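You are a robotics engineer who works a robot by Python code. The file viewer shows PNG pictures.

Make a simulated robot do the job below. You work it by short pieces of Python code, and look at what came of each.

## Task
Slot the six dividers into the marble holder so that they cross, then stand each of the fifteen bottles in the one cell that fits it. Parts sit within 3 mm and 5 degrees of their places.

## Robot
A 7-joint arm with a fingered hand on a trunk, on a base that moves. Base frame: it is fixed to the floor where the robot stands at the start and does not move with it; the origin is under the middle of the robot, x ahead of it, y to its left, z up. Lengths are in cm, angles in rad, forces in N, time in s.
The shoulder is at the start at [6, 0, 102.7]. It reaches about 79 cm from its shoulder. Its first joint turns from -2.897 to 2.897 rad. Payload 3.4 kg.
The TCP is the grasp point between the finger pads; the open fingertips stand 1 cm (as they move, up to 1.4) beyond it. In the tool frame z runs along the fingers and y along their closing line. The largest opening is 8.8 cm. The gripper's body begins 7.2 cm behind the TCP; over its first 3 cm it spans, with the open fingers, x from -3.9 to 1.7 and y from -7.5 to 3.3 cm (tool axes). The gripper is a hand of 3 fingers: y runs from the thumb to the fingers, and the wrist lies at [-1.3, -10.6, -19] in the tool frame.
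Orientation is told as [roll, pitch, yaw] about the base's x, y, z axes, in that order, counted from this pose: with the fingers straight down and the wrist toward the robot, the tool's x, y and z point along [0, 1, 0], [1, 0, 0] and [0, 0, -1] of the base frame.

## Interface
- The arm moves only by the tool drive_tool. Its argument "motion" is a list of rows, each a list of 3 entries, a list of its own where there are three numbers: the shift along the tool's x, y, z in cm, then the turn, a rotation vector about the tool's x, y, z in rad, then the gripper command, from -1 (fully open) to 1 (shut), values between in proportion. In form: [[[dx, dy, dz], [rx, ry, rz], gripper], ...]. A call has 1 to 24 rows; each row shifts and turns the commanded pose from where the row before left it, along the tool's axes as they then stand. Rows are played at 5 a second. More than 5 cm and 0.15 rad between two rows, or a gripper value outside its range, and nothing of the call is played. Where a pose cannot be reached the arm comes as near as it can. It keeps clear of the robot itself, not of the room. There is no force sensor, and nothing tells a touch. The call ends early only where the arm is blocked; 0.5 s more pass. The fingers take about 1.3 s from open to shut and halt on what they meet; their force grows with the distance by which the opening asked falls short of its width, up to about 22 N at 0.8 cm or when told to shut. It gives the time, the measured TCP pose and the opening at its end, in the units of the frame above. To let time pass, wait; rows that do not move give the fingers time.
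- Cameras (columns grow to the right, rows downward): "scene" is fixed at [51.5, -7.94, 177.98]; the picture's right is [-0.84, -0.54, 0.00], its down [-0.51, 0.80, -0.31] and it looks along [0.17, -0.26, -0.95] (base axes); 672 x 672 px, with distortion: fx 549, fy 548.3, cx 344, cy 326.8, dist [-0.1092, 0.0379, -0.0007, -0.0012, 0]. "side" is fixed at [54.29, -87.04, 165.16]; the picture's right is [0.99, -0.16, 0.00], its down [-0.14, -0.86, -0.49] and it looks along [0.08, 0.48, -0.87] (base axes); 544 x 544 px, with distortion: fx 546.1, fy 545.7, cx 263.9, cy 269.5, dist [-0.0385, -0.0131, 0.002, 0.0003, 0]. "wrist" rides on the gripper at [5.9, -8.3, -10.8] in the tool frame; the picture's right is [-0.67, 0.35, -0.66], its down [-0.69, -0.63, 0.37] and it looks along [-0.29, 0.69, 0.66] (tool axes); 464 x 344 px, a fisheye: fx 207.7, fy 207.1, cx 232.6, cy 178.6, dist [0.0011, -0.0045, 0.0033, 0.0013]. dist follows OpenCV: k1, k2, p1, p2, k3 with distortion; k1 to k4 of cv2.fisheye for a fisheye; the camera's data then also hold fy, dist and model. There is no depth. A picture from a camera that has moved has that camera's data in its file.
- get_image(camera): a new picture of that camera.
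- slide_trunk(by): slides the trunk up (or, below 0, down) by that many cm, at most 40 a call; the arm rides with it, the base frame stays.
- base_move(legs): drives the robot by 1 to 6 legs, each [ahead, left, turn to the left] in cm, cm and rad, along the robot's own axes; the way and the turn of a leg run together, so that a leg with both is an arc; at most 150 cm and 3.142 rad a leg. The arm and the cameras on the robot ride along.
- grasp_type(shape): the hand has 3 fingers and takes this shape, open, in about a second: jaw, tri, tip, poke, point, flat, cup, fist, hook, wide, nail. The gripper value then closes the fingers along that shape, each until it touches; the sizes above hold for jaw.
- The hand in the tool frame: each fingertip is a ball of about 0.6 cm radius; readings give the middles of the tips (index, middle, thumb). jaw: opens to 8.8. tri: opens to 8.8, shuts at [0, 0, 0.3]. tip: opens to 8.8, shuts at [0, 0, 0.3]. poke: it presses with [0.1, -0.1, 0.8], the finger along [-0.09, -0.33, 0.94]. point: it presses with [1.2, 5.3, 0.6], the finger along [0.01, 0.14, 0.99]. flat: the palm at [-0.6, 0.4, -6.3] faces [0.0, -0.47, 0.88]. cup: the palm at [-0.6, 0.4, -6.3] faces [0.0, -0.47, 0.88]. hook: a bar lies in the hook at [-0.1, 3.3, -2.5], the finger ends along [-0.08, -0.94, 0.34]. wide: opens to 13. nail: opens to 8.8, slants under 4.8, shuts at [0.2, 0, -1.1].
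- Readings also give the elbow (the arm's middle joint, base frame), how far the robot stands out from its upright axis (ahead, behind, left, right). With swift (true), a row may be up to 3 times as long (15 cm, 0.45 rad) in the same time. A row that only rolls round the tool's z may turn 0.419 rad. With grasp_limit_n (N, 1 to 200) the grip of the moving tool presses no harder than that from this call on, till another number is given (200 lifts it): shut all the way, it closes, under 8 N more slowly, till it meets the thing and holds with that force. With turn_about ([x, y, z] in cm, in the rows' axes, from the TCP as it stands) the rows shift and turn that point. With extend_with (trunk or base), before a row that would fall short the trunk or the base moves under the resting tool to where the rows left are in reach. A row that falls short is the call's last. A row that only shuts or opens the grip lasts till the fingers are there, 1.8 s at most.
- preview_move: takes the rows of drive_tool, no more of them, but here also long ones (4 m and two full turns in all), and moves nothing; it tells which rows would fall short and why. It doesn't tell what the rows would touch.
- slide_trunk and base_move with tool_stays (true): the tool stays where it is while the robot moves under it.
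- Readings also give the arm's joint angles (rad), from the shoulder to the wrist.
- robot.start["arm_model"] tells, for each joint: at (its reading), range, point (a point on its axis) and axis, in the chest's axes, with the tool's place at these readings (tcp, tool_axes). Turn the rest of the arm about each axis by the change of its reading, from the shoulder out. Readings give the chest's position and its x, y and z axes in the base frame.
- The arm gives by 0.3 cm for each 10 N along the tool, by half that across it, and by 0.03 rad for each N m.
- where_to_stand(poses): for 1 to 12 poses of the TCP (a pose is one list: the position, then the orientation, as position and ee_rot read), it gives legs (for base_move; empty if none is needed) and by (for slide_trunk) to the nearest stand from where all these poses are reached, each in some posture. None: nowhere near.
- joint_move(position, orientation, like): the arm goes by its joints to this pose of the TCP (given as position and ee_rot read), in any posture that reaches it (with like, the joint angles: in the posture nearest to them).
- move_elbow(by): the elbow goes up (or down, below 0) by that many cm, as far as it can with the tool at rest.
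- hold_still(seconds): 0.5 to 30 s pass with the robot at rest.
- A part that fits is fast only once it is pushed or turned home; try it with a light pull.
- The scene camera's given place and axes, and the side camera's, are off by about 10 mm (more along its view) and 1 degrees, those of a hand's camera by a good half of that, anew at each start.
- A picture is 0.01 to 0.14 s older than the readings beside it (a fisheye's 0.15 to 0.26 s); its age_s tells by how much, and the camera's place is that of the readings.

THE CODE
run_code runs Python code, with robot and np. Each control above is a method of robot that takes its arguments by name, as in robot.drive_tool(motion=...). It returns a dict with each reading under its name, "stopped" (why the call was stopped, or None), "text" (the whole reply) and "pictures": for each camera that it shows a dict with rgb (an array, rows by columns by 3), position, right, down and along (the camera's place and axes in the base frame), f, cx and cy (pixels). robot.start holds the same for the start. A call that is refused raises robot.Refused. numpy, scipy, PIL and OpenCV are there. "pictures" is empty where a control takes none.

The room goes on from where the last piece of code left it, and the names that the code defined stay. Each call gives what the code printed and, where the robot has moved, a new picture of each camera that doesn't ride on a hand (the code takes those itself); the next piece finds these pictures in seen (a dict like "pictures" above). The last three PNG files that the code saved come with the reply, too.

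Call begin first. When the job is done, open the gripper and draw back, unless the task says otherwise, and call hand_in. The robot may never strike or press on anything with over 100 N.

Request:
begin()

```text
The code runs in /workdir/runs/start0.
time_s: 0.0
position: [41.21, -16.46, 108.4]
ee_rot: [-0.001, 0.001, 0.0]
grip_width: 8.77
shape: jaw
fingertips: [[0.55, 4.88, 0.18], [-0.87, 5.01, 0.28], [-0.01, -4.98, 0.09]]
joint angles: [0.431, -0.164, -0.173, 1.892, 0.417, 0.904, -0.785]
elbow: [5.12, -0.17, 128.99]
trunk travel left (down, up): [-50.0, 9.0]
robot x, y, heading: [-0.13, -0.11, 0.005]
stands out: [47.6, 24.5, 24.0, 23.7]
chest position: [-0.11, 0.12, 102.54]
chest axes: [[1.0, 0.0, 0.0006], [0.0, 1.0, -0.0003], [-0.0006, 0.0003, 1.0]]
at 0 s; pictures: scene, side
```

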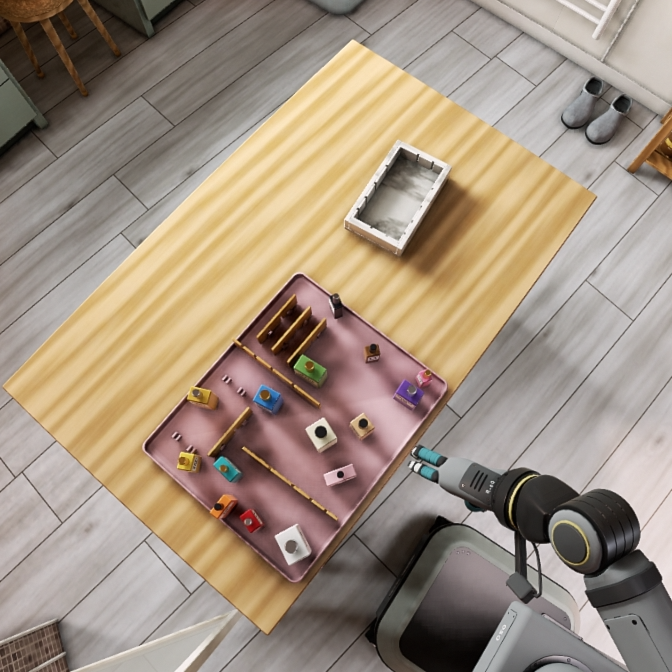

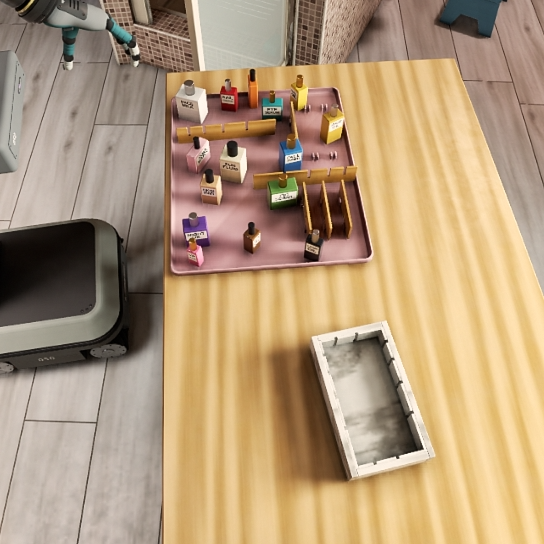

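```python
import numpy as np, cv2, time
from PIL import Image
print(robot.start.keys())
for k,v in robot.start.items():
    if k!='pictures': print(k, v)
for k,p in robot.start['pictures'].items():
    print(k,{a:(b if a!='rgb' else b.shape) for a,b in p.items()})
def save(rgb,name,box=None,s=1):
    im=Image.fromarray(rgb)
    if box: im=im.crop(box)
    if s!=1: im=im.resize((int(im.width*s),int(im.height*s)),Image.BICUBIC)
    im.save(name)
P=robot.start['pictures']
save(P['scene']['rgb'],'a.png',(130,260,460,600),3)
save(P['side']['rgb'],'b.png',(150,55,390,290),4)
save(P['side']['rgb'],'c.png',(290,305,450,495),5)
```

```text
dict_keys(['stopped', 'text', 'time_s', 'position', 'ee_rot', 'grip_width', 'shape', 'fingertips', 'joint angles', 'elbow', 'trunk travel left (down, up)', 'robot x, y, heading', 'stands out', 'chest position', 'chest axes', 'pictures', 'arm_model'])
stopped None
text time_s: 0.0
position: [41.21, -16.46, 108.4]
ee_rot: [-0.001, 0.001, 0.0]
grip_width: 8.77
shape: jaw
fingertips: [[0.55, 4.88, 0.18], [-0.87, 5.01, 0.28], [-0.01, -4.98, 0.09]]
joint angles: [0.431, -0.164, -0.173, 1.892, 0.417, 0.904, -0.785]
elbow: [5.12, -0.17, 128.99]
trunk travel left (down, up): [-50.0, 9.0]
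robot x, y, heading: [-0.13, -0.11, 0.005]
stands out: [47.6, 24.5, 24.0, 23.7]
chest position: [-0.11, 0.12, 102.54]
chest axes: [[1.0, 0.0, 0.0006], [0.0, 1.0, -0.0003], [-0.0006, 0.0003, 1.0]]
time_s 0.0
position [41.21, -16.46, 108.4]
ee_rot [-0.001, 0.001, 0.0]
grip_width 8.77
shape jaw
fingertips [[0.55, 4.88, 0.18], [-0.87, 5.01, 0.28], [-0.01, -4.98, 0.09]]
joint angles [0.431, -0.164, -0.173, 1.892, 0.417, 0.904, -0.785]
elbow [5.12, -0.17, 128.99]
trunk travel left (down, up) [-50.0, 9.0]
robot x, y, heading [-0.13, -0.11, 0.005]
stands out [47.6, 24.5, 24.0, 23.7]
chest position [-0.11, 0.12, 102.54]
chest axes [[1.0, 0.0, 0.0006], [0.0, 1.0, -0.0003], [-0.0006, 0.0003, 1.0]]
arm_model {'at': [0.43127, -0.16354, -0.17296, 1.89176, 0.41678, 0.90426, -0.78453], 'range': [[-2.86234, 2.86234], [-1.46608, 2.05949], [-2.56563, 2.56563], [0.03491, 2.56563], [-2.86234, 2.86234], [-2.00713, 2.00713], [-3.00197, 3.00197]], 'point': [[6.05, -0.03, -15.32], [6.06, -0.03, 0.03], [4.91, 0.5, 7.74], [5.0, -0.2, 26.27], [13.51, -6.1, 28.06], [30.75, -17.83, 24.69], [34.96, -17.83, 19.1]], 'axis': [[-0.0006, 0.0003, -1.0], [0.418, 0.9084, 0.0], [-0.1473, 0.0677, 0.9868], [0.566, 0.8239, 0.0279], [0.8162, -0.5553, -0.1597], [0.5646, 0.7076, 0.425], [0.6013, 0.0001, -0.799]], 'slides': [False, False, False, False, False, False, False], 'tcp': [41.33, -16.56, 5.7], 'tool_axes': [[0.0001, 1.0, 0.0002], [1.0, -0.0001, -0.0006], [-0.0006, 0.0002, -1.0]]}
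scene {'position': array([ 51.5 ,  -7.94, 177.98]), 'right': array([-0.8412, -0.5407,  0.    ]), 'down': array([-0.5143,  0.8002, -0.3084]), 'along': array([ 0.1667, -0.2594, -0.9513]), 'f': 549.0, 'cx': 344.0, 'cy': 326.8, 'fy': 548.3, 'dist': array([-0.1092,  0.0379, -0.0007, -0.0012,  0.    ]), 'model': 'radial', 'age_s': 0.066, 'rgb': (672, 672, 3)}
wrist {'position': array([ 32.99, -10.7 , 119.29]), 'right': array([ 0.349 , -0.6692,  0.656 ]), 'down': array([-0.6291, -0.6862, -0.3653]), 'along': array([ 0.6946, -0.2852, -0.6604]), 'f': 207.7, 'cx': 232.6, 'cy': 178.6, 'fy': 207.1, 'dist': array([ 0.0011, -0.0045,  0.0033,  0.0013]), 'model': 'fisheye', 'age_s': 0.178, 'rgb': (344, 464, 3)}
side {'position': array([ 54.29, -87.04, 165.16]), 'right': array([ 0.9873, -0.1586,  0.    ]), 'down': array([-0.1382, -0.8606, -0.4902]), 'along': array([ 0.0777,  0.484 , -0.8716]), 'f': 546.1, 'cx': 263.9, 'cy': 269.5, 'fy': 545.7, 'dist': array([-0.0385, -0.0131,  0.002 ,  0.0003,  0.    ]), 'model': 'radial', 'age_s': 0.089, 'rgb': (544, 544, 3)}
at 0 s; pictures: a.png, b.png, c.png
```

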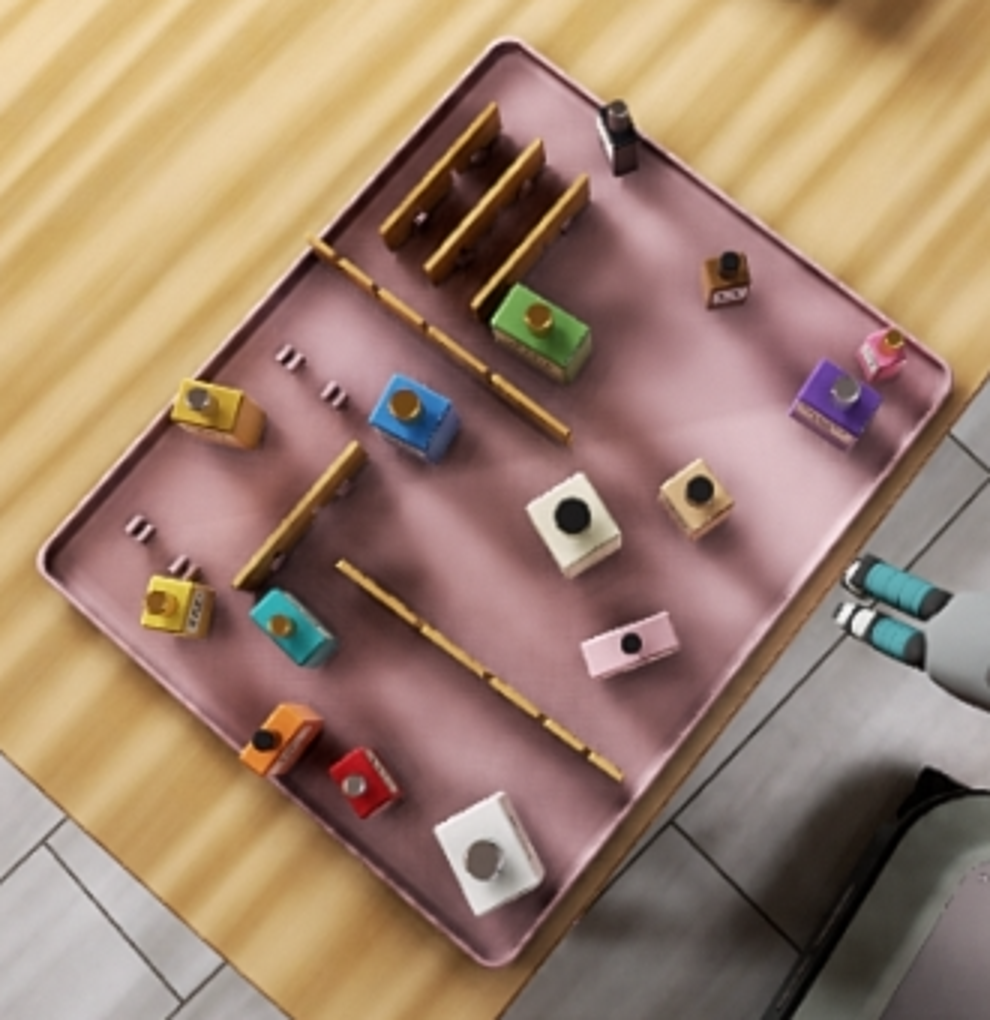

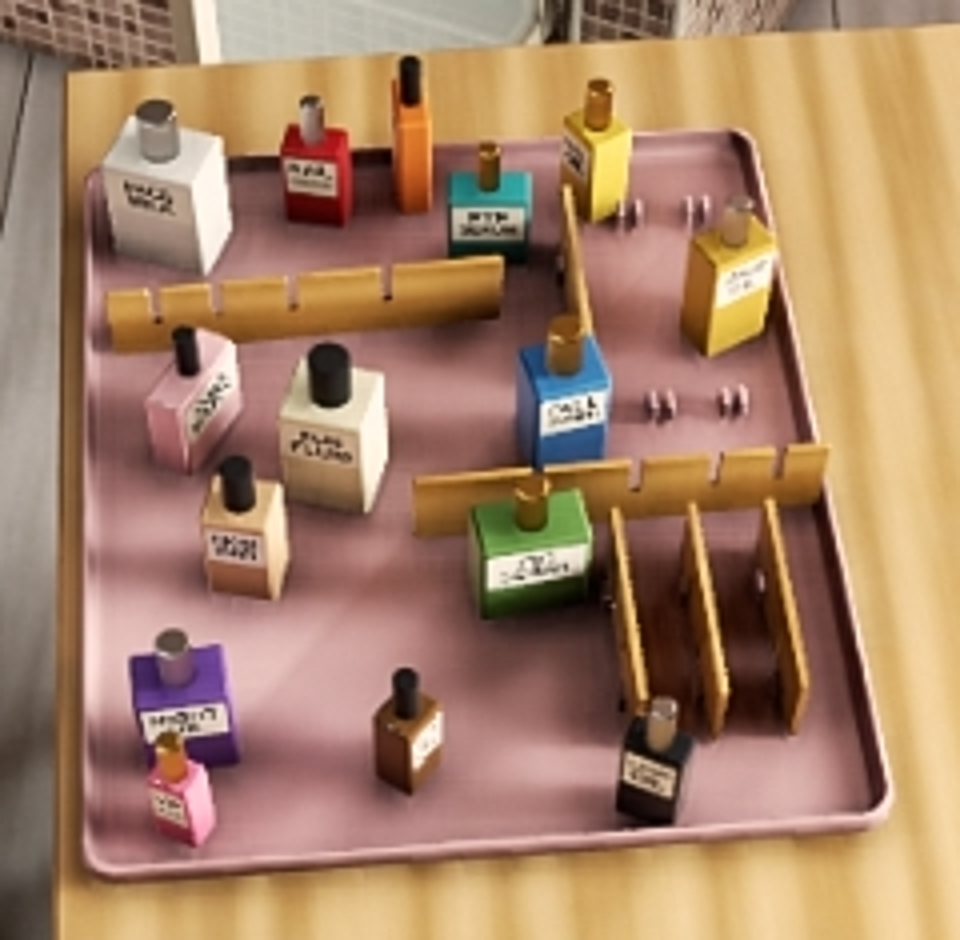

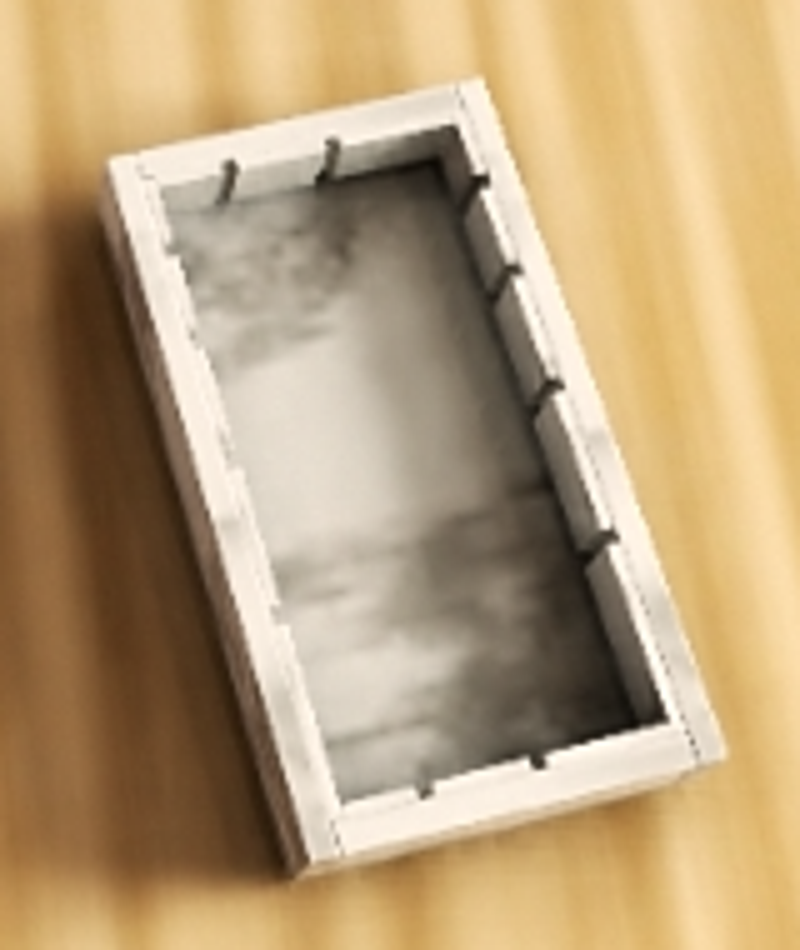

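```python
lib = r'''
import numpy as np, cv2, time, pickle
from PIL import Image, ImageDraw
from scipy.spatial.transform import Rotation as Rot
from scipy.optimize import least_squares
np.set_printoptions(precision=3,suppress=True,linewidth=160)
R0=np.array([[0,1,0],[1,0,0],[0,0,-1.]]).T
def rpy2R(e): return Rot.from_euler('xyz',e).as_matrix()@R0
def R2rpy(R): return Rot.from_matrix(R@R0.T).as_euler('xyz')
def orth(M):
    u,s,vt=np.linalg.svd(M); return u@vt
class Cam:
    def __init__(s,p):
        s.pos=np.array(p['position'],float); s.R=orth(np.array([p['right'],p['down'],p['along']]).T)
        s.f=p['f'];s.fy=p['fy'];s.cx=p['cx'];s.cy=p['cy'];s.dist=np.array(p['dist']);s.model=p['model']
    def copy(s):
        import copy; return copy.deepcopy(s)
    def moved(s,d):
        c=s.copy(); c.pos=s.pos+np.array(d[:3]); c.R=Rot.from_rotvec(d[3:6]).as_matrix()@s.R; return c
    def proj(s,X):
        X=np.asarray(X,float); q=(X-s.pos)@s.R
        x,y,z=q[...,0],q[...,1],q[...,2]; k=s.dist
        if s.model=='fisheye':
            r=np.hypot(x,y)+1e-12; th=np.arctan2(r,z); t2=th*th
            td=th*(1+t2*(k[0]+t2*(k[1]+t2*(k[2]+t2*k[3])))); xd=x/r*td; yd=y/r*td
        else:
            x=x/z;y=y/z;r2=x*x+y*y; g=1+r2*(k[0]+r2*(k[1]+r2*k[4]))
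            xd=x*g+2*k[2]*x*y+k[3]*(r2+2*x*x); yd=y*g+k[2]*(r2+2*y*y)+2*k[3]*x*y
        return np.stack([s.f*xd+s.cx,s.fy*yd+s.cy],-1)
    def ray(s,uv):
        uv=np.asarray(uv,float); xd=(uv[...,0]-s.cx)/s.f; yd=(uv[...,1]-s.cy)/s.fy; k=s.dist
        if s.model=='fisheye':
            td=np.hypot(xd,yd)+1e-12; th=td.copy()
            for i in range(10):
                t2=th*th; th=td/(1+t2*(k[0]+t2*(k[1]+t2*(k[2]+t2*k[3]))))
            d=np.stack([xd/td*np.sin(th),yd/td*np.sin(th),np.cos(th)],-1)
        else:
            x=xd.copy();y=yd.copy()
            for i in range(20):
                r2=x*x+y*y; g=1+r2*(k[0]+r2*(k[1]+r2*k[4]))
                x,y=(xd-2*k[2]*x*y-k[3]*(r2+2*x*x))/g,(yd-k[2]*(r2+2*y*y)-2*k[3]*x*y)/g
            d=np.stack([x,y,np.ones_like(x)],-1); d/=np.linalg.norm(d,axis=-1,keepdims=True)
        return d@s.R.T
    def atz(s,uv,z):
        d=s.ray(uv); return s.pos+d*((z-s.pos[2])/d[...,2])[...,None]
def tri(obs):
    A=np.zeros((3,3));b=np.zeros(3)
    for c,uv in obs:
        d=c.ray(uv);M=np.eye(3)-np.outer(d,d);A+=M;b+=M@c.pos
    X=np.linalg.solve(A,b)
    X=least_squares(lambda X:np.concatenate([c.proj(X)-uv for c,uv in obs]),X).x
    return X,np.array([np.linalg.norm(c.proj(X)-uv) for c,uv in obs])
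def save(rgb,name,box=None,s=1):
    im=Image.fromarray(rgb)
    if box: im=im.crop(box)
    if s!=1: im=im.resize((int(im.width*s),int(im.height*s)),Image.BICUBIC)
    im.save(name)
def uncrop(uv,box,s): return (np.array(uv,float)+.5)/s-.5+np.array(box[:2])
'''
open('lib.py','w').write(lib); exec(lib)
P=robot.start['pictures']
cs=Cam(P['scene']); cd=Cam(P['side'])
A=lambda uv:uncrop(uv,(130,260),3); B=lambda uv:uncrop(uv,(150,55),4); C=lambda uv:uncrop(uv,(290,305),5)
caps={'white':((483,860),(156,112)),'red':((354,787),(310,103)),'orange':((263,741),(410,64)),'teal':((280,626),(489,150)),'yellow':((158,603),(600,88)),
'gold':((198,399),(739,206)),'blue':((404,404),(565,326)),'green':((538,317),(532,486)),'cream':((572,515),(328,355)),'pink':((631,643),(185,335)),'tan':((701,488),(235,467)),
'purple':((847,389),(172,641)),'rose':((894,340),(168,742)),'brown':((730,261),(405,678)),'black':((618,110),(663,708))}
for k,(a,b) in caps.items(): print(k,*tri([(cs,A(a)),(cd,B(b))]))
print('table corner',tri([(cs,np.array([268.,634])),(cd,np.array([167.,73]))]))
print('table corner',tri([(cs,np.array([3.,386])),(cd,np.array([456.,58]))]))
print('L1',tri([(cs,A((621,778))),(cd,B((108,294)))]),tri([(cs,A((339,564))),(cd,B((503,258)))]))
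print('L2',tri([(cs,A((569,437))),(cd,B((415,480)))]),tri([(cs,A((313,240))),(cd,B((829,447)))]))
for a,c in [((345,221),(484,76)),((401,250),(108,160)),((451,166),(308,868)),((398,140),(727,757))]:
    print('H',tri([(cs,np.array(a,float)),(cd,C(c))]))
save(P['wrist']['rgb'],'a.png',None,2)
save(P['scene']['rgb'],'b.png',(330,125,470,265),6)
```

```text
white [54.178  2.172 87.226] [4.415 5.802]
red [62.108  3.014 85.974] [4.204 5.477]
orange [67.409  3.618 87.293] [3.91  5.095]
teal [70.556 -1.658 85.738] [3.547 4.419]
yellow [76.772  1.007 86.646] [3.223 4.049]
gold [81.545 -9.294 87.434] [2.881 3.35 ]
blue [ 71.693 -15.44   87.019] [3.191 3.618]
green [ 68.468 -23.897  85.832] [2.726 2.915]
cream [ 60.348 -15.411  86.92 ] [3.508 4.046]
pink [ 53.873 -11.452  85.212] [3.893 4.631]
tan [ 55.218 -20.655  85.887] [3.517 3.914]
purple [ 51.259 -29.939  85.738] [3.214 3.342]
rose [ 50.45  -34.269  84.302] [3.007 3.019]
brown [ 61.077 -32.977  84.922] [2.493 2.508]
black [ 71.652 -37.028  86.015] [1.82  1.751]
table corner (array([49.68 , 17.041, 77.779]), array([4.741, 6.628]))
table corner (array([116.204,  10.064,  79.349]), array([2.306, 2.762]))
L1 (array([50.357, -5.066, 82.107]), array([4.259, 5.264])) (array([70.482, -6.14 , 82.489]), array([3.275, 3.927]))
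L2 (array([ 63.633, -19.534,  81.925]), array([2.707, 2.987])) (array([ 83.539, -21.065,  82.4  ]), array([1.289, 1.364]))
H (array([ 80.5  , -53.169,  80.963]), array([0.911, 0.763]))
H (array([ 67.652, -53.918,  80.48 ]), array([0.498, 0.422]))
H (array([ 68.993, -76.77 ,  80.039]), array([0.146, 0.103]))
H (array([ 81.834, -75.859,  80.767]), array([1.735, 1.207]))
at 0 s; pictures: a.png, b.png
```

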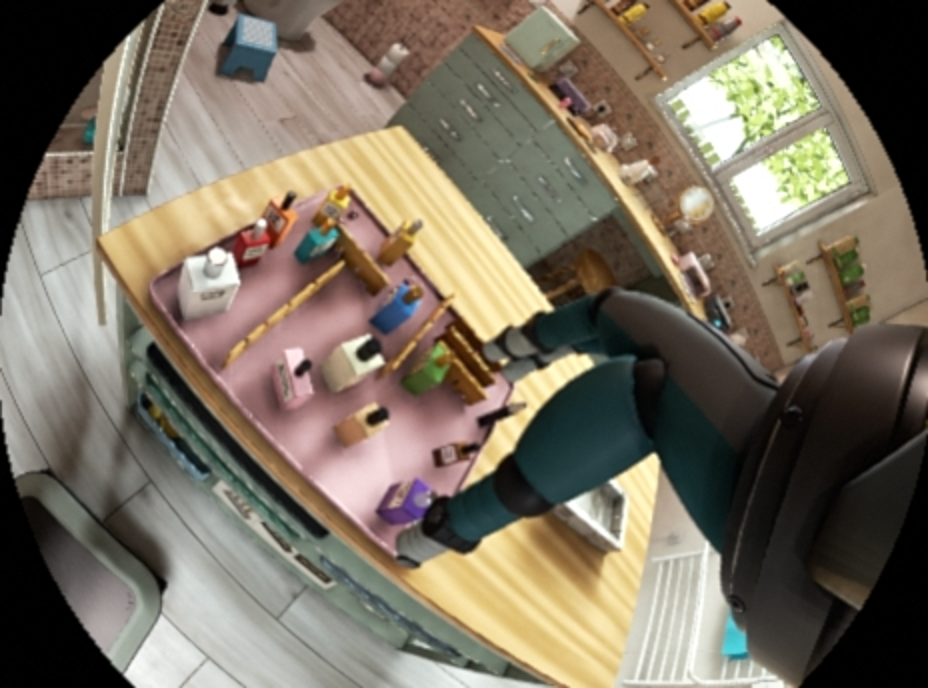

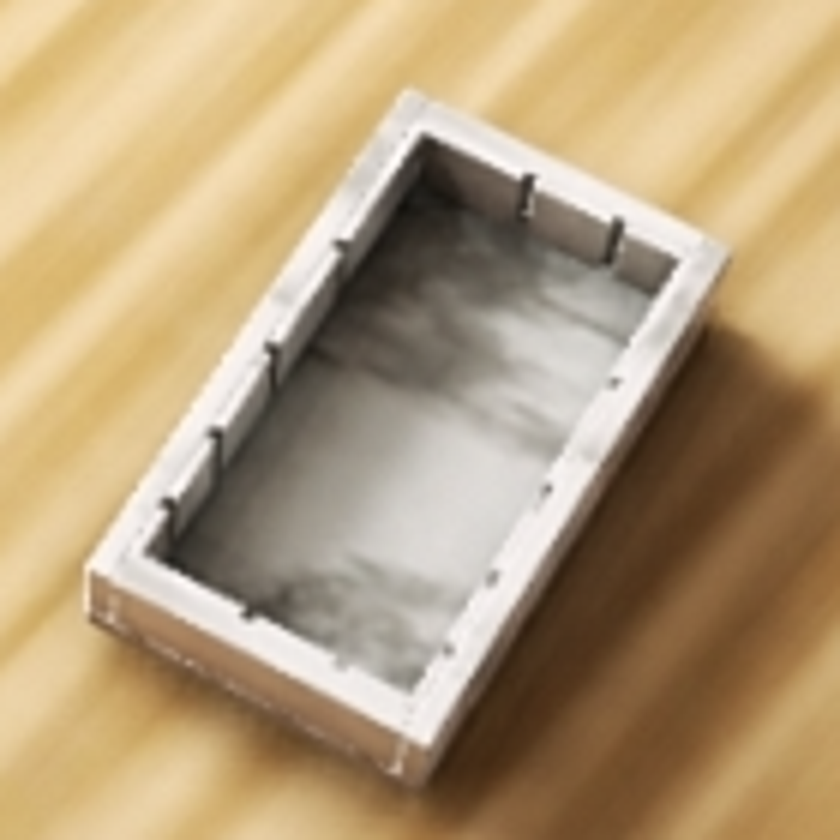

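```python
for uv in [(268,634),(596,197),(353,40),(3,386)]: print(cs.atz(np.array(uv,float),77))
for uv in [(367,637),(440,517)]: print('base',cs.atz(np.array(uv,float),25))
h=np.pi/2
sets={'a':[[54,2,85,0,0,0],[77,1,85,0,0,0],[82,-9,85,0,0,0],[50,-34,83,0,0,0],[78,-73,84,0,0,0],[75,-72,80,0,0,h],[75,-72,80,0,0,-h],[60,-5,81,0,0,h],[73,-20,81,0,0,-h]],
'b':[[77,1,85,0,0,h],[82,-9,85,0,0,h],[77,1,85,0,0,-h],[82,-9,85,0,0,-h],[50,-34,83,0,0,0],[78,-73,84,0,0,0],[75,-72,80,0,0,h],[75,-72,80,0,0,-h],[60,-5,81,0,0,h],[73,-20,81,0,0,-h]]}
for k,s in sets.items():
    try:
        r=robot.where_to_stand(poses=s); print(k,r['text'])
    except Exception as e: print(e)
r=robot.preview_move(motion=[[[0,20,0],[0,0,0],-1]]); print(r)
```

```text
[50.458 17.301 77.   ]
[ 39.301 -89.766  77.   ]
[106.635 -97.817  77.   ]
[118.253  10.463  77.   ]
base [28.321 17.172 25.   ]
base [ 27.739 -18.504  25.   ]
a legs: None
by: None
b legs: None
by: None
{'stopped': None, 'text': 'every row is in reach\nfingertips at the last pose, as now bent (base frame): [[66.2, -16.0, 108.2], [66.3, -17.4, 108.1], [56.3, -16.5, 108.3]]', 'every row is in reach': '', 'fingertips at the last pose, as now bent (base frame)': [[66.2, -16.0, 108.2], [66.3, -17.4, 108.1], [56.3, -16.5, 108.3]], 'pictures': {}}
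at 0 s; pictures: scene, side
```

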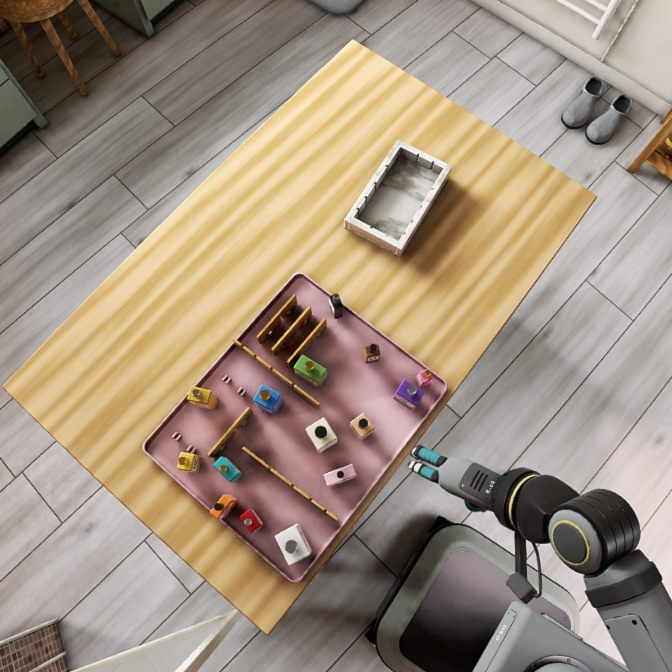

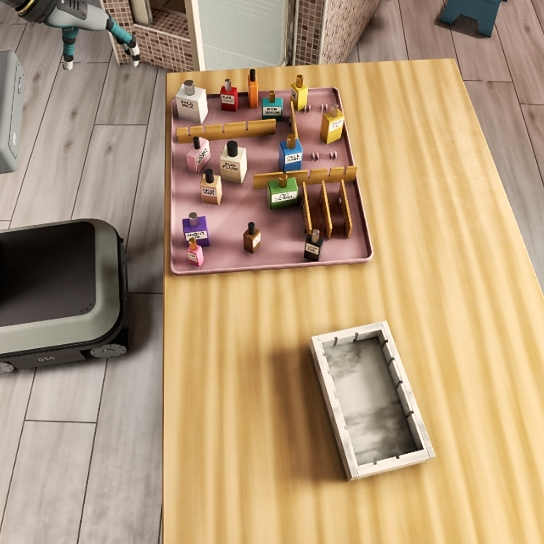

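```python
AM=robot.start['arm_model']
lib2=r'''
q0=np.array(AM['at']);QR=np.array(AM['range']);AP=np.array(AM['point']);AA=np.array(AM['axis']);AA/=np.linalg.norm(AA,axis=1,keepdims=True)
T0p=np.array(AM['tcp']);T0R=orth(np.array(AM['tool_axes']).T)
def rodr(a,t):
    K=np.array([[0,-a[2],a[1]],[a[2],0,-a[0]],[-a[1],a[0],0]]);return np.eye(3)+np.sin(t)*K+(1-np.cos(t))*K@K
def fk(q,full=False):
    R=np.eye(3);t=np.zeros(3);pts=[];ax=[]
    for i in range(7):
        pts.append(R@AP[i]+t);ax.append(R@AA[i])
        Ri=rodr(AA[i],q[i]-q0[i]); t=t+R@(AP[i]-Ri@AP[i]); R=R@Ri
    if full: return R@T0p+t,R@T0R,np.array(pts),np.array(ax)
    return R@T0p+t,R@T0R
def ik(p,R,stand,qi=None,marg=0.05,w=0.01):
    # stand: x,y,heading,chest z
    Rz=rodr([0,0,1],stand[2]); pl=Rz.T@(np.array(p)-[stand[0],stand[1],stand[3]]);Rl=Rz.T@R
    qi=q0 if qi is None else np.array(qi); qi=np.clip(qi,QR[:,0]+marg+1e-3,QR[:,1]-marg-1e-3)
    def f(q):
        a,b=fk(q);return np.concatenate([a-pl,20*Rot.from_matrix(b@Rl.T).as_rotvec(),w*(q-qi)])
    def J(q):
        a,b,P_,A_=fk(q,True);return np.vstack([np.cross(A_,a-P_).T,20*A_.T,w*np.eye(7)])
    s=least_squares(f,qi,J,bounds=(QR[:,0]+marg,QR[:,1]-marg),max_nfev=60)
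    return s.x,np.linalg.norm(s.fun[:6])
def Ryaw(a,tilt=0,tx=0): return rpy2R([0,0,a])@rodr([0,1,0],tilt)@rodr([1,0,0],tx)
'''
exec(lib2); open('lib2.py','w').write(lib2)
print(fk(np.zeros(7),True))
for stand in [(18,-30,-0.1,102.7),(15,-55,-0.1,102.7),(15,-65,-0.1,102.7),(20,-10,-0.1,102.7)]:
    print(stand)
    for name,p in [('Hnear',(71,-57,84)),('Hfar',(78,-73,84)),('Hmid',(75,-57,80)),('Hmid2',(75,-71,80)),('L1',(60,-5,81)),('L2',(73,-20,81)),('gold',(82,-9,85)),('yel',(77,1,85)),('S4',(81,-28,81))]:
        out=[]
        for yaw in [-2.2,-h,-.8,0,.8,h,2.2]:
            q,e=ik(p,Ryaw(yaw),stand); out.append('%.1f(%.2f)'%(e,q[3]))
        print('  ',name,out)
```

```text
(array([ 9.069,  1.214, 78.66 ]), array([[-0.   , -0.798,  0.602],
       [ 1.   , -0.   , -0.   ],
       [ 0.   ,  0.602,  0.798]]), array([[  6.05 ,  -0.03 , -15.32 ],
       [  6.058,  -0.03 ,   0.03 ],
       [  6.063,  -0.032,   7.843],
       [  9.501,  -0.045,  26.065],
       [  6.084,  -0.043,  36.003],
       [  6.093,  -0.048,  57.126],
       [  6.094,  -0.049,  64.124]]), array([[-0.001,  0.   , -1.   ],
       [-0.   ,  1.   ,  0.   ],
       [ 0.001, -0.   ,  1.   ],
       [-0.   ,  1.   ,  0.   ],
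       [ 0.001, -0.   ,  1.   ],
       [-0.   ,  1.   ,  0.   ],
       [ 0.   , -0.   ,  1.   ]]))
(18, -30, -0.1, 102.7)
   Hnear ['0.0(0.85)', '0.0(1.39)', '0.0(1.68)', '0.0(1.55)', '0.0(1.00)', '2.3(0.24)', '4.7(0.24)']
   Hfar ['7.0(0.24)', '2.8(0.24)', '0.3(0.24)', '2.8(0.24)', '8.2(0.24)', '13.0(0.24)', '15.0(0.24)']
   Hmid ['0.9(0.24)', '0.0(1.10)', '0.0(1.47)', '0.0(1.34)', '0.0(0.59)', '4.5(0.24)', '7.0(0.24)']
   Hmid2 ['4.6(0.24)', '0.4(0.24)', '0.0(0.89)', '0.4(0.24)', '5.9(0.24)', '10.6(0.24)', '12.5(0.24)']
   L1 ['0.0(0.94)', '0.0(1.26)', '0.0(1.72)', '0.0(2.07)', '0.0(2.12)', '0.0(1.84)', '0.0(1.48)']
   L2 ['0.2(0.24)', '0.0(1.10)', '0.0(1.63)', '0.0(1.87)', '0.0(1.72)', '0.0(1.26)', '0.0(0.64)']
   gold ['8.9(0.24)', '5.3(0.24)', '0.0(0.44)', '0.0(1.16)', '0.0(1.03)', '1.9(0.24)', '6.3(0.24)']
   yel ['9.5(0.24)', '6.3(0.24)', '0.9(0.24)', '0.0(1.11)', '0.0(1.13)', '0.5(0.24)', '4.9(0.24)']
   S4 ['4.0(0.24)', '0.0(0.40)', '0.0(1.30)', '0.0(1.51)', '0.0(1.21)', '0.9(0.24)', '4.8(0.24)']
(15, -55, -0.1, 102.7)
   Hnear ['0.0(0.74)', '0.0(1.31)', '0.0(1.75)', '0.0(1.88)', '0.0(1.61)', '0.0(1.08)', '0.3(0.24)']
   Hfar ['3.5(0.24)', '0.0(0.68)', '0.0(1.29)', '0.0(1.28)', '0.0(0.57)', '4.8(0.24)', '8.0(0.24)']
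   Hmid ['1.6(0.24)', '0.0(0.98)', '0.0(1.52)', '0.0(1.67)', '0.0(1.37)', '0.0(0.59)', '3.1(0.24)']
   Hmid2 ['1.4(0.24)', '0.0(1.04)', '0.0(1.50)', '0.0(1.50)', '0.0(1.02)', '2.5(0.24)', '5.6(0.24)']
   L1 ['11.8(0.28)', '9.9(0.24)', '5.1(0.24)', '0.0(0.50)', '0.0(1.01)', '0.0(0.55)', '3.8(0.24)']
   L2 ['10.5(0.24)', '7.6(0.24)', '2.3(0.24)', '0.0(0.96)', '0.0(1.04)', '1.0(0.24)', '5.4(0.24)']
   gold ['20.1(0.24)', '17.2(0.24)', '12.1(0.24)', '7.5(0.24)', '6.7(0.24)', '10.2(0.24)', '14.4(0.24)']
   yel ['22.4(0.24)', '20.0(0.24)', '15.1(0.24)', '10.3(0.24)', '8.8(0.24)', '11.5(0.24)', '15.5(0.24)']
   S4 ['12.0(0.24)', '8.5(0.24)', '3.2(0.24)', '0.0(0.69)', '0.0(0.53)', '4.2(0.24)', '8.6(0.24)']
(15, -65, -0.1, 102.7)
   Hnear ['0.4(0.25)', '0.0(1.10)', '0.0(1.62)', '0.0(1.85)', '0.0(1.67)', '0.0(1.18)', '0.0(0.44)']
   Hfar ['3.2(0.24)', '0.0(0.73)', '0.0(1.37)', '0.0(1.46)', '0.0(1.05)', '2.3(0.24)', '5.9(0.24)']
   Hmid ['3.1(0.24)', '0.0(0.67)', '0.0(1.39)', '0.0(1.64)', '0.0(1.43)', '0.0(0.79)', '2.6(0.24)']
   Hmid2 ['1.3(0.24)', '0.0(1.03)', '0.0(1.54)', '0.0(1.64)', '0.0(1.31)', '0.1(0.24)', '3.6(0.24)']
   L1 ['17.5(0.32)', '15.8(0.24)', '11.3(0.24)', '5.9(0.24)', '3.0(0.24)', '4.9(0.24)', '8.8(0.24)']
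   L2 ['15.0(0.24)', '12.4(0.24)', '7.3(0.24)', '2.3(0.24)', '1.0(0.24)', '4.4(0.24)', '8.7(0.24)']
   gold ['24.8(0.24)', '22.3(0.24)', '17.4(0.24)', '13.0(0.24)', '11.7(0.24)', '14.5(0.24)', '18.4(0.24)']
   yel ['27.7(0.24)', '25.6(0.24)', '21.1(0.24)', '16.6(0.24)', '14.8(0.24)', '16.9(0.24)', '20.4(0.24)']
   S4 ['15.7(0.24)', '12.6(0.24)', '7.4(0.24)', '2.8(0.24)', '2.6(0.24)', '6.6(0.24)', '10.9(0.24)']
(20, -10, -0.1, 102.7)
   Hnear ['3.3(0.24)', '0.0(0.62)', '0.0(0.94)', '0.8(0.24)', '6.4(0.24)', '10.9(0.27)', '12.4(0.24)']
   Hfar ['14.5(0.24)', '11.2(0.24)', '10.1(0.24)', '13.2(0.24)', '18.4(0.24)', '22.5(0.24)', '23.7(0.27)']
   Hmid ['5.6(0.24)', '1.6(0.24)', '0.0(0.53)', '2.7(0.24)', '8.1(0.24)', '12.7(0.24)', '14.2(0.24)']
   Hmid2 ['12.1(0.24)', '8.6(0.24)', '7.6(0.24)', '10.9(0.24)', '16.1(0.24)', '20.2(0.24)', '21.3(0.27)']
   L1 ['0.0(1.75)', '0.0(2.01)', '0.0(2.35)', '0.5(2.52)', '0.0(2.39)', '0.0(2.05)', '0.0(1.78)']
   L2 ['0.0(1.11)', '0.0(1.55)', '0.0(1.91)', '0.0(1.95)', '0.0(1.63)', '0.0(1.10)', '0.0(0.52)']
   gold ['3.2(0.24)', '0.0(0.69)', '0.0(1.38)', '0.0(1.57)', '0.0(1.28)', '0.3(0.24)', '4.2(0.24)']
   yel ['1.7(0.24)', '0.0(0.90)', '0.0(1.51)', '0.0(1.77)', '0.0(1.61)', '0.0(1.10)', '0.6(0.24)']
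   S4 ['2.2(0.24)', '0.0(0.92)', '0.0(1.41)', '0.0(1.40)', '0.0(0.83)', '3.7(0.24)', '6.7(0.24)']
at 0 s; pictures: none, as the robot has not moved
```

```python
lib3=r'''
S={'r':robot.start,'g':-1.0}
def upd(r):
    if 'position' in r: S['r']=r
    if r.get('stopped'): print('STOPPED:',r['stopped'])
    return r
def pose():
    r=S['r'];return np.array(r['position'],float),rpy2R(r['ee_rot'])
def rows_to(p0,Ra,p1,Rb,g,step=4.0,astep=0.13):
    rv=Rot.from_matrix(Ra.T@Rb).as_rotvec(); d=np.array(p1)-p0
    n=int(max(1,np.ceil(np.linalg.norm(d)/step-1e-9),np.ceil(np.linalg.norm(rv)/astep-1e-9)))
    rows=[]
    for i in range(n):
        Ri=Ra@Rot.from_rotvec(rv*i/n).as_matrix()
        rows.append([[float(x) for x in Ri.T@d/n],[float(x) for x in rv/n],float(g)])
    return rows
def play(rows,**kw):
    for i in range(0,len(rows),24):
        r=upd(robot.drive_tool(motion=rows[i:i+24],**kw))
        if r.get('stopped'): break
    S['g']=rows[-1][2]
    return r
def stand():
    r=S['r'];b=r['robot x, y, heading'];return (b[0],b[1],b[2],r['chest position'][2])
def st():
    r=S['r'];print('pos',r['position'],'rot',r['ee_rot'],'w',r['grip_width'],'q',r['joint angles'],'base',r['robot x, y, heading'],'cz',r['chest position'][2])
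'''
exec(lib3); open('lib3.py','w').write(lib3)
r=upd(robot.base_move(legs=[[14,-12,-0.104]])); print(r['text'], r['pictures'].keys())
r=upd(robot.hold_still(seconds=1)); print(r['text'])
r=robot.get_image(camera='wrist'); print(r['text'], r.keys())
save(r['pictures']['wrist']['rgb'],'a.png',None,2)
```

```text
time_s: 1.6
position: [52.6, -33.15, 108.47]
ee_rot: [-0.002, 0.0, -0.103]
grip_width: 8.77
shape: jaw
fingertips: [[0.55, 4.88, 0.18], [-0.87, 5.01, 0.28], [-0.01, -4.98, 0.09]]
joint angles: [0.431, -0.164, -0.173, 1.892, 0.417, 0.904, -0.785]
elbow: [18.19, -13.08, 129.11]
trunk travel left (down, up): [-50.0, 9.0]
robot x, y, heading: [13.35, -12.73, -0.097]
stands out: [47.5, 26.3, 25.8, 26.5]
chest position: [13.23, -12.41, 102.62]
chest axes: [[0.9948, -0.1022, 0.0011], [0.1022, 0.9948, -0.0007], [-0.001, 0.0008, 1.0]] dict_keys([])
time_s: 2.6
position: [52.64, -33.19, 108.43]
ee_rot: [0.0, 0.0, -0.103]
grip_width: 8.77
shape: jaw
fingertips: [[0.55, 4.88, 0.18], [-0.87, 5.01, 0.28], [-0.01, -4.98, 0.09]]
joint angles: [0.431, -0.164, -0.173, 1.892, 0.417, 0.904, -0.785]
elbow: [18.19, -13.08, 129.11]
trunk travel left (down, up): [-50.0, 9.0]
robot x, y, heading: [13.34, -12.71, -0.097]
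stands out: [47.6, 26.3, 25.8, 26.5]
chest position: [13.26, -12.44, 102.62]
chest axes: [[0.9948, -0.102, 0.0006], [0.102, 0.9948, -0.0003], [-0.0006, 0.0004, 1.0]]
taken dict_keys(['stopped', 'text', 'taken', 'pictures'])
at 3 s; pictures: scene, side, a.png
```

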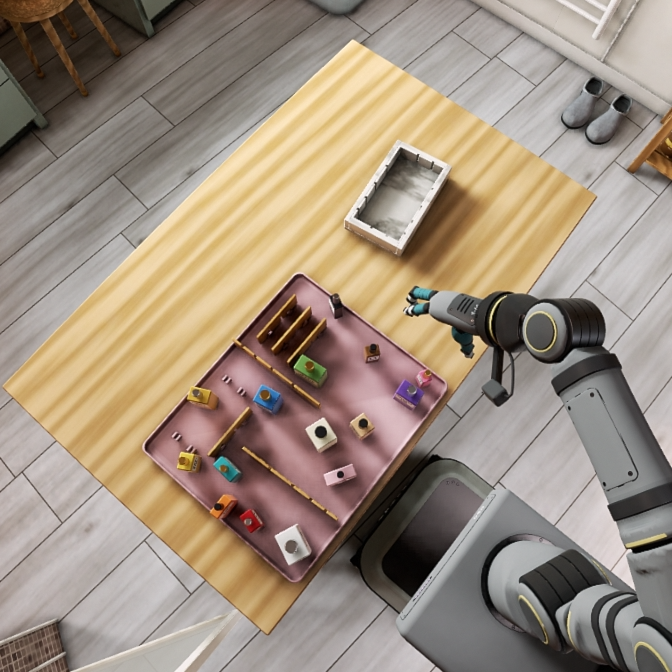

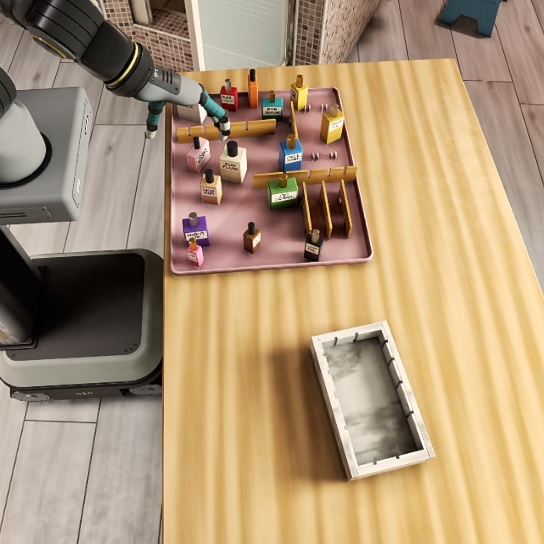

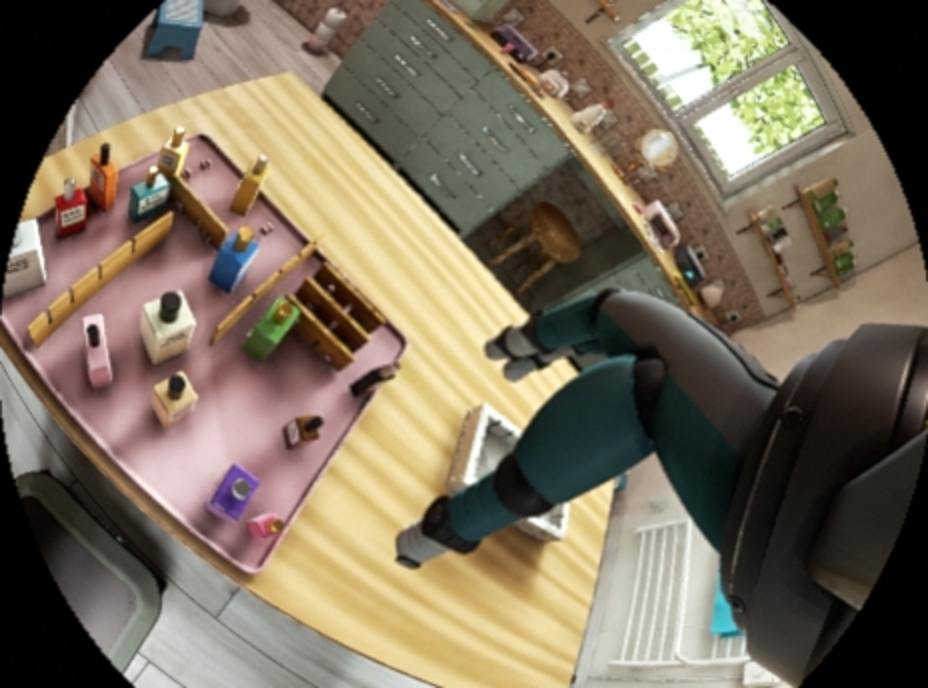

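```python
lib4=r'''
class Short(Exception): pass
def preview(p,R):
    p0,Ra=pose()
    rows=rows_to(p0,Ra,p,R,S['g'],step=20,astep=0.5)
    r=robot.preview_move(motion=rows)
    return ('every row is in reach' in r['text']),r['text']
def go(p,R=None,g=None,step=4.0,astep=0.13,check=True,**kw):
    p0,Ra=pose()
    if R is None: R=Ra
    if g is None: g=S['g']
    p=np.array(p,float)
    if check:
        ok,t=preview(p,R)
        if not ok: raise Short(t)
    r=play(rows_to(p0,Ra,p,R,g,step,astep),**kw)
    if r.get('stopped'): raise Short(r['stopped'])
    return r
def err(p,R):
    p0,Ra=pose(); return p0-p, Rot.from_matrix(Ra@R.T).as_rotvec()
SN=[] if 'SN' not in globals() else SN
def snap(tag='',cams=('wrist','scene','side'),wait=0.5):
    if wait: upd(robot.hold_still(seconds=wait))
    d={'tag':tag,'r':{k:v for k,v in S['r'].items() if k not in('pictures','text')}}
    d['p'],d['R']=pose()
    for c in cams: d[c]=robot.get_image(camera=c)['pictures'][c]
    d['i']=len(SN);SN.append(d);return d
'''
exec(lib4); open('lib4.py','w').write(lib4)
snap('first')
t0=time.time()
for p,R in [((55,-36,97),Ryaw(-.1)),((55,-24,96),Ryaw(0)),((57,-12,96),Ryaw(0))]:
    r=go(p,R); e=err(p,R); d=snap('tray'); print(e,err(p,R),r['pictures'].keys()); st()
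    print((d['wrist']['position']-d['p'])@d['R'], np.array([d['wrist'][k] for k in('right','down','along')])@d['R'])
print(time.time()-t0)
save(SN[-1]['wrist']['rgb'],'a.png',None,2)
```

```text
(array([-0.03,  0.02, -0.13]), array([ 0.   ,  0.   , -0.003])) (array([-0.04,  0.03, -0.11]), array([ 0.   ,  0.   , -0.003])) dict_keys([])
pos [54.96, -35.97, 96.89] rot [0.0, 0.0, -0.103] w 8.77 q [0.429, 0.079, -0.222, 2.016, 0.7, 0.627, -1.134] base [13.34, -12.72, -0.097] cz 102.62
[  5.841  -8.264 -10.89 ] [[-0.669  0.347 -0.657]
 [-0.686 -0.629  0.366]
 [-0.286  0.696  0.659]]
(array([-0.02, -0.13,  0.02]), array([0.001, 0.001, 0.002])) (array([-0.02, -0.13,  0.02]), array([ 0.001,  0.001, -0.   ])) dict_keys([])
pos [54.98, -24.13, 96.02] rot [0.001, 0.001, 0.0] w 8.77 q [0.288, -0.129, -0.063, 2.274, 0.597, 0.478, -0.918] base [13.34, -12.72, -0.097] cz 102.62
[  5.811  -8.261 -10.766] [[-0.67   0.348 -0.655]
 [-0.686 -0.628  0.368]
 [-0.283  0.696  0.66 ]]
(array([0.03, 0.1 , 0.19]), array([-0.001,  0.001,  0.   ])) (array([0.02, 0.11, 0.17]), array([ 0.001,  0.001, -0.   ])) dict_keys([])
pos [57.02, -11.89, 96.17] rot [0.001, 0.001, 0.0] w 8.77 q [0.283, -0.176, 0.353, 2.3, 0.206, 0.367, -0.185] base [13.34, -12.72, -0.097] cz 102.62
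[  5.841  -8.251 -10.706] [[-0.67   0.349 -0.655]
 [-0.686 -0.629  0.367]
 [-0.284  0.695  0.66 ]]
17.843467712402344
at 10 s; pictures: scene, side, a.png
```

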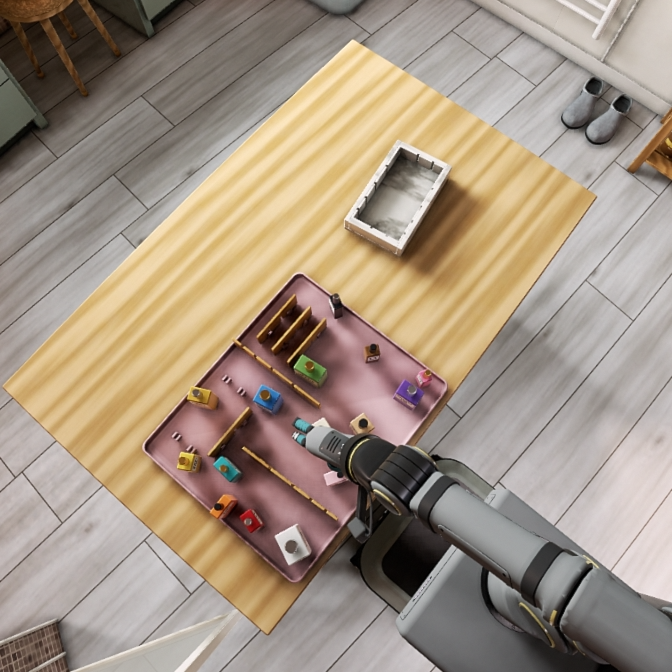

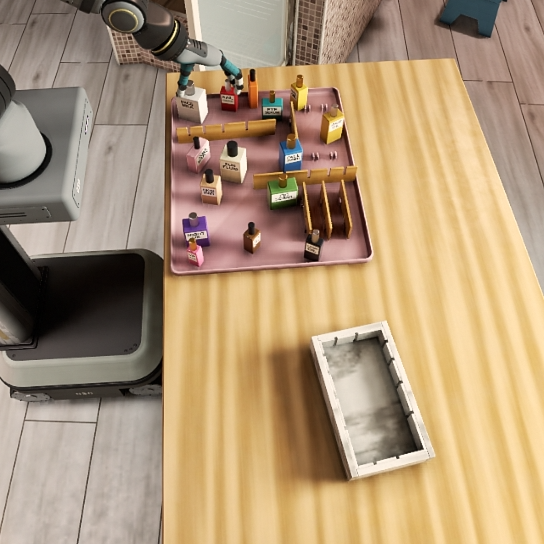

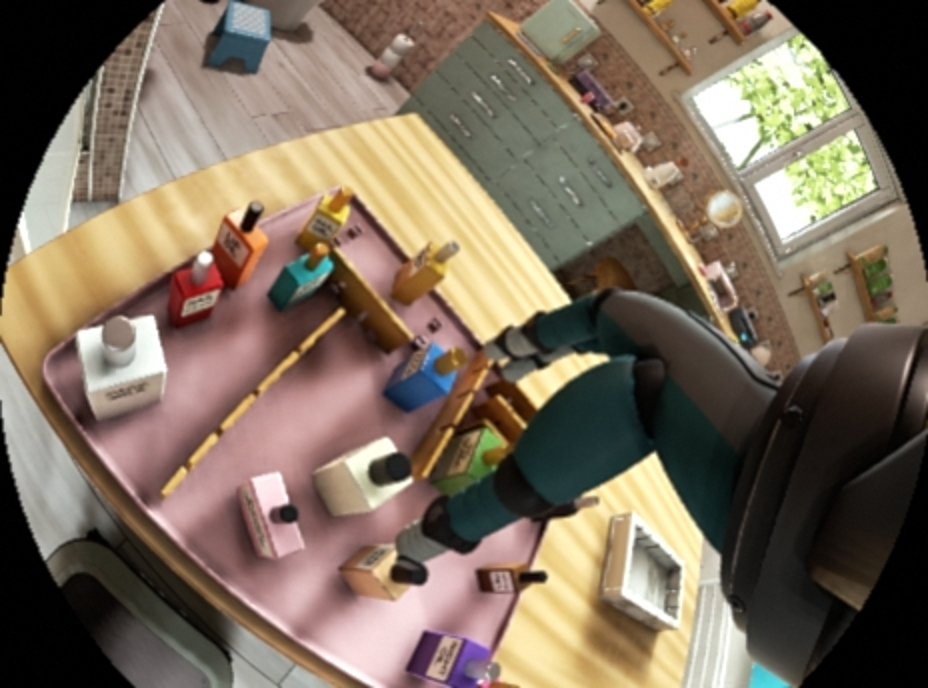

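```python
poses=[((60,-2,96),Ryaw(0.3)),((68,-8,95),Ryaw(0)),((76,-8,95),Ryaw(0)),((77,-19,95),Ryaw(0)),((67,-20,95),Ryaw(0)),((66,-32,95),Ryaw(-.1)),((76,-33,95),Ryaw(-.3)),((66,-43,95),Ryaw(-.3)),((54,-43,95),Ryaw(-.3)),
((52,-34,96),Ryaw(-1.0)),((52,-20,96),Ryaw(-1.3)),((64,-24,96),Ryaw(-1.3)),((64,-8,96),Ryaw(-1.0)),((50,-4,96),Ryaw(-1.3))]
for p,R in poses:
    try:
        go(p,R); d=snap('tray'); print(d['i'],*err(p,R),d['r']['joint angles'],d['r']['chest position'][2])
    except Short as e: print('short',p,e)
save(SN[7]['wrist']['rgb'],'a.png',None,2)
```

```text
4 [ 0.26 -0.18  0.09] [-0.001 -0.003  0.003] [0.155, 0.014, 0.466, 2.122, 0.147, 0.363, -0.218] 102.62
5 [-0.28  0.07 -0.52] [-0.001  0.002 -0.002] [0.031, 0.262, 0.264, 1.873, -0.339, 0.393, 0.374] 102.64
6 [0.15 0.23 0.34] [-0.001  0.002 -0.002] [0.0, 0.559, 0.258, 1.419, -0.349, 0.555, 0.314] 102.64
7 [ 0.05 -0.05  0.01] [ 0.002 -0.004  0.006] [0.337, 0.634, 0.414, 1.353, -0.236, 0.559, -0.024] 102.65
8 [ 0.02  0.01 -0.2 ] [-0.003  0.003 -0.001] [0.602, 0.283, 0.552, 1.873, -0.044, 0.393, -0.185] 102.65
9 [-0.09 -0.09  0.11] [ 0.006 -0.006  0.001] [0.866, 0.386, 0.567, 1.744, 0.086, 0.461, -0.461] 102.68
10 [ 0.11  0.08 -0.33] [-0.004  0.002  0.   ] [0.414, 0.698, 0.236, 1.218, -0.183, 0.599, 0.031] 102.68
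11 [-0.21 -0.15  0.24] [-0.005  0.003  0.002] [0.888, 0.553, 0.45, 1.468, -0.026, 0.553, -0.36] 102.54
12 [-0.07  0.15  0.14] [ 0.008 -0.001  0.001] [1.386, 0.265, 0.698, 1.911, 0.342, 0.492, -0.813] 102.54
13 [-0.02 -0.01  0.  ] [-0.001  0.    -0.001] [1.161, -0.133, 0.773, 2.239, -0.496, 0.478, 0.916] 102.54
14 [ 0.1  -0.05  0.04] [-0.004 -0.001 -0.001] [1.169, -0.356, 1.246, 2.239, -0.375, 0.86, 1.511] 102.68
15 [-0.05  0.09  0.  ] [-0.001 -0.001  0.   ] [2.218, -0.546, 2.075, 1.731, -0.161, 0.864, 1.276] 102.78
16 [ 0.26 -0.03 -0.17] [0.    0.001 0.   ] [1.895, -0.506, 2.131, 1.737, -0.23, 0.908, 1.367] 102.71
17 [ 0.19 -0.19 -0.06] [ 0.001 -0.003 -0.003] [1.178, -0.14, 1.836, 2.087, -0.51, 1.253, 2.07] 102.74
at 35 s; pictures: scene, side, a.png
```

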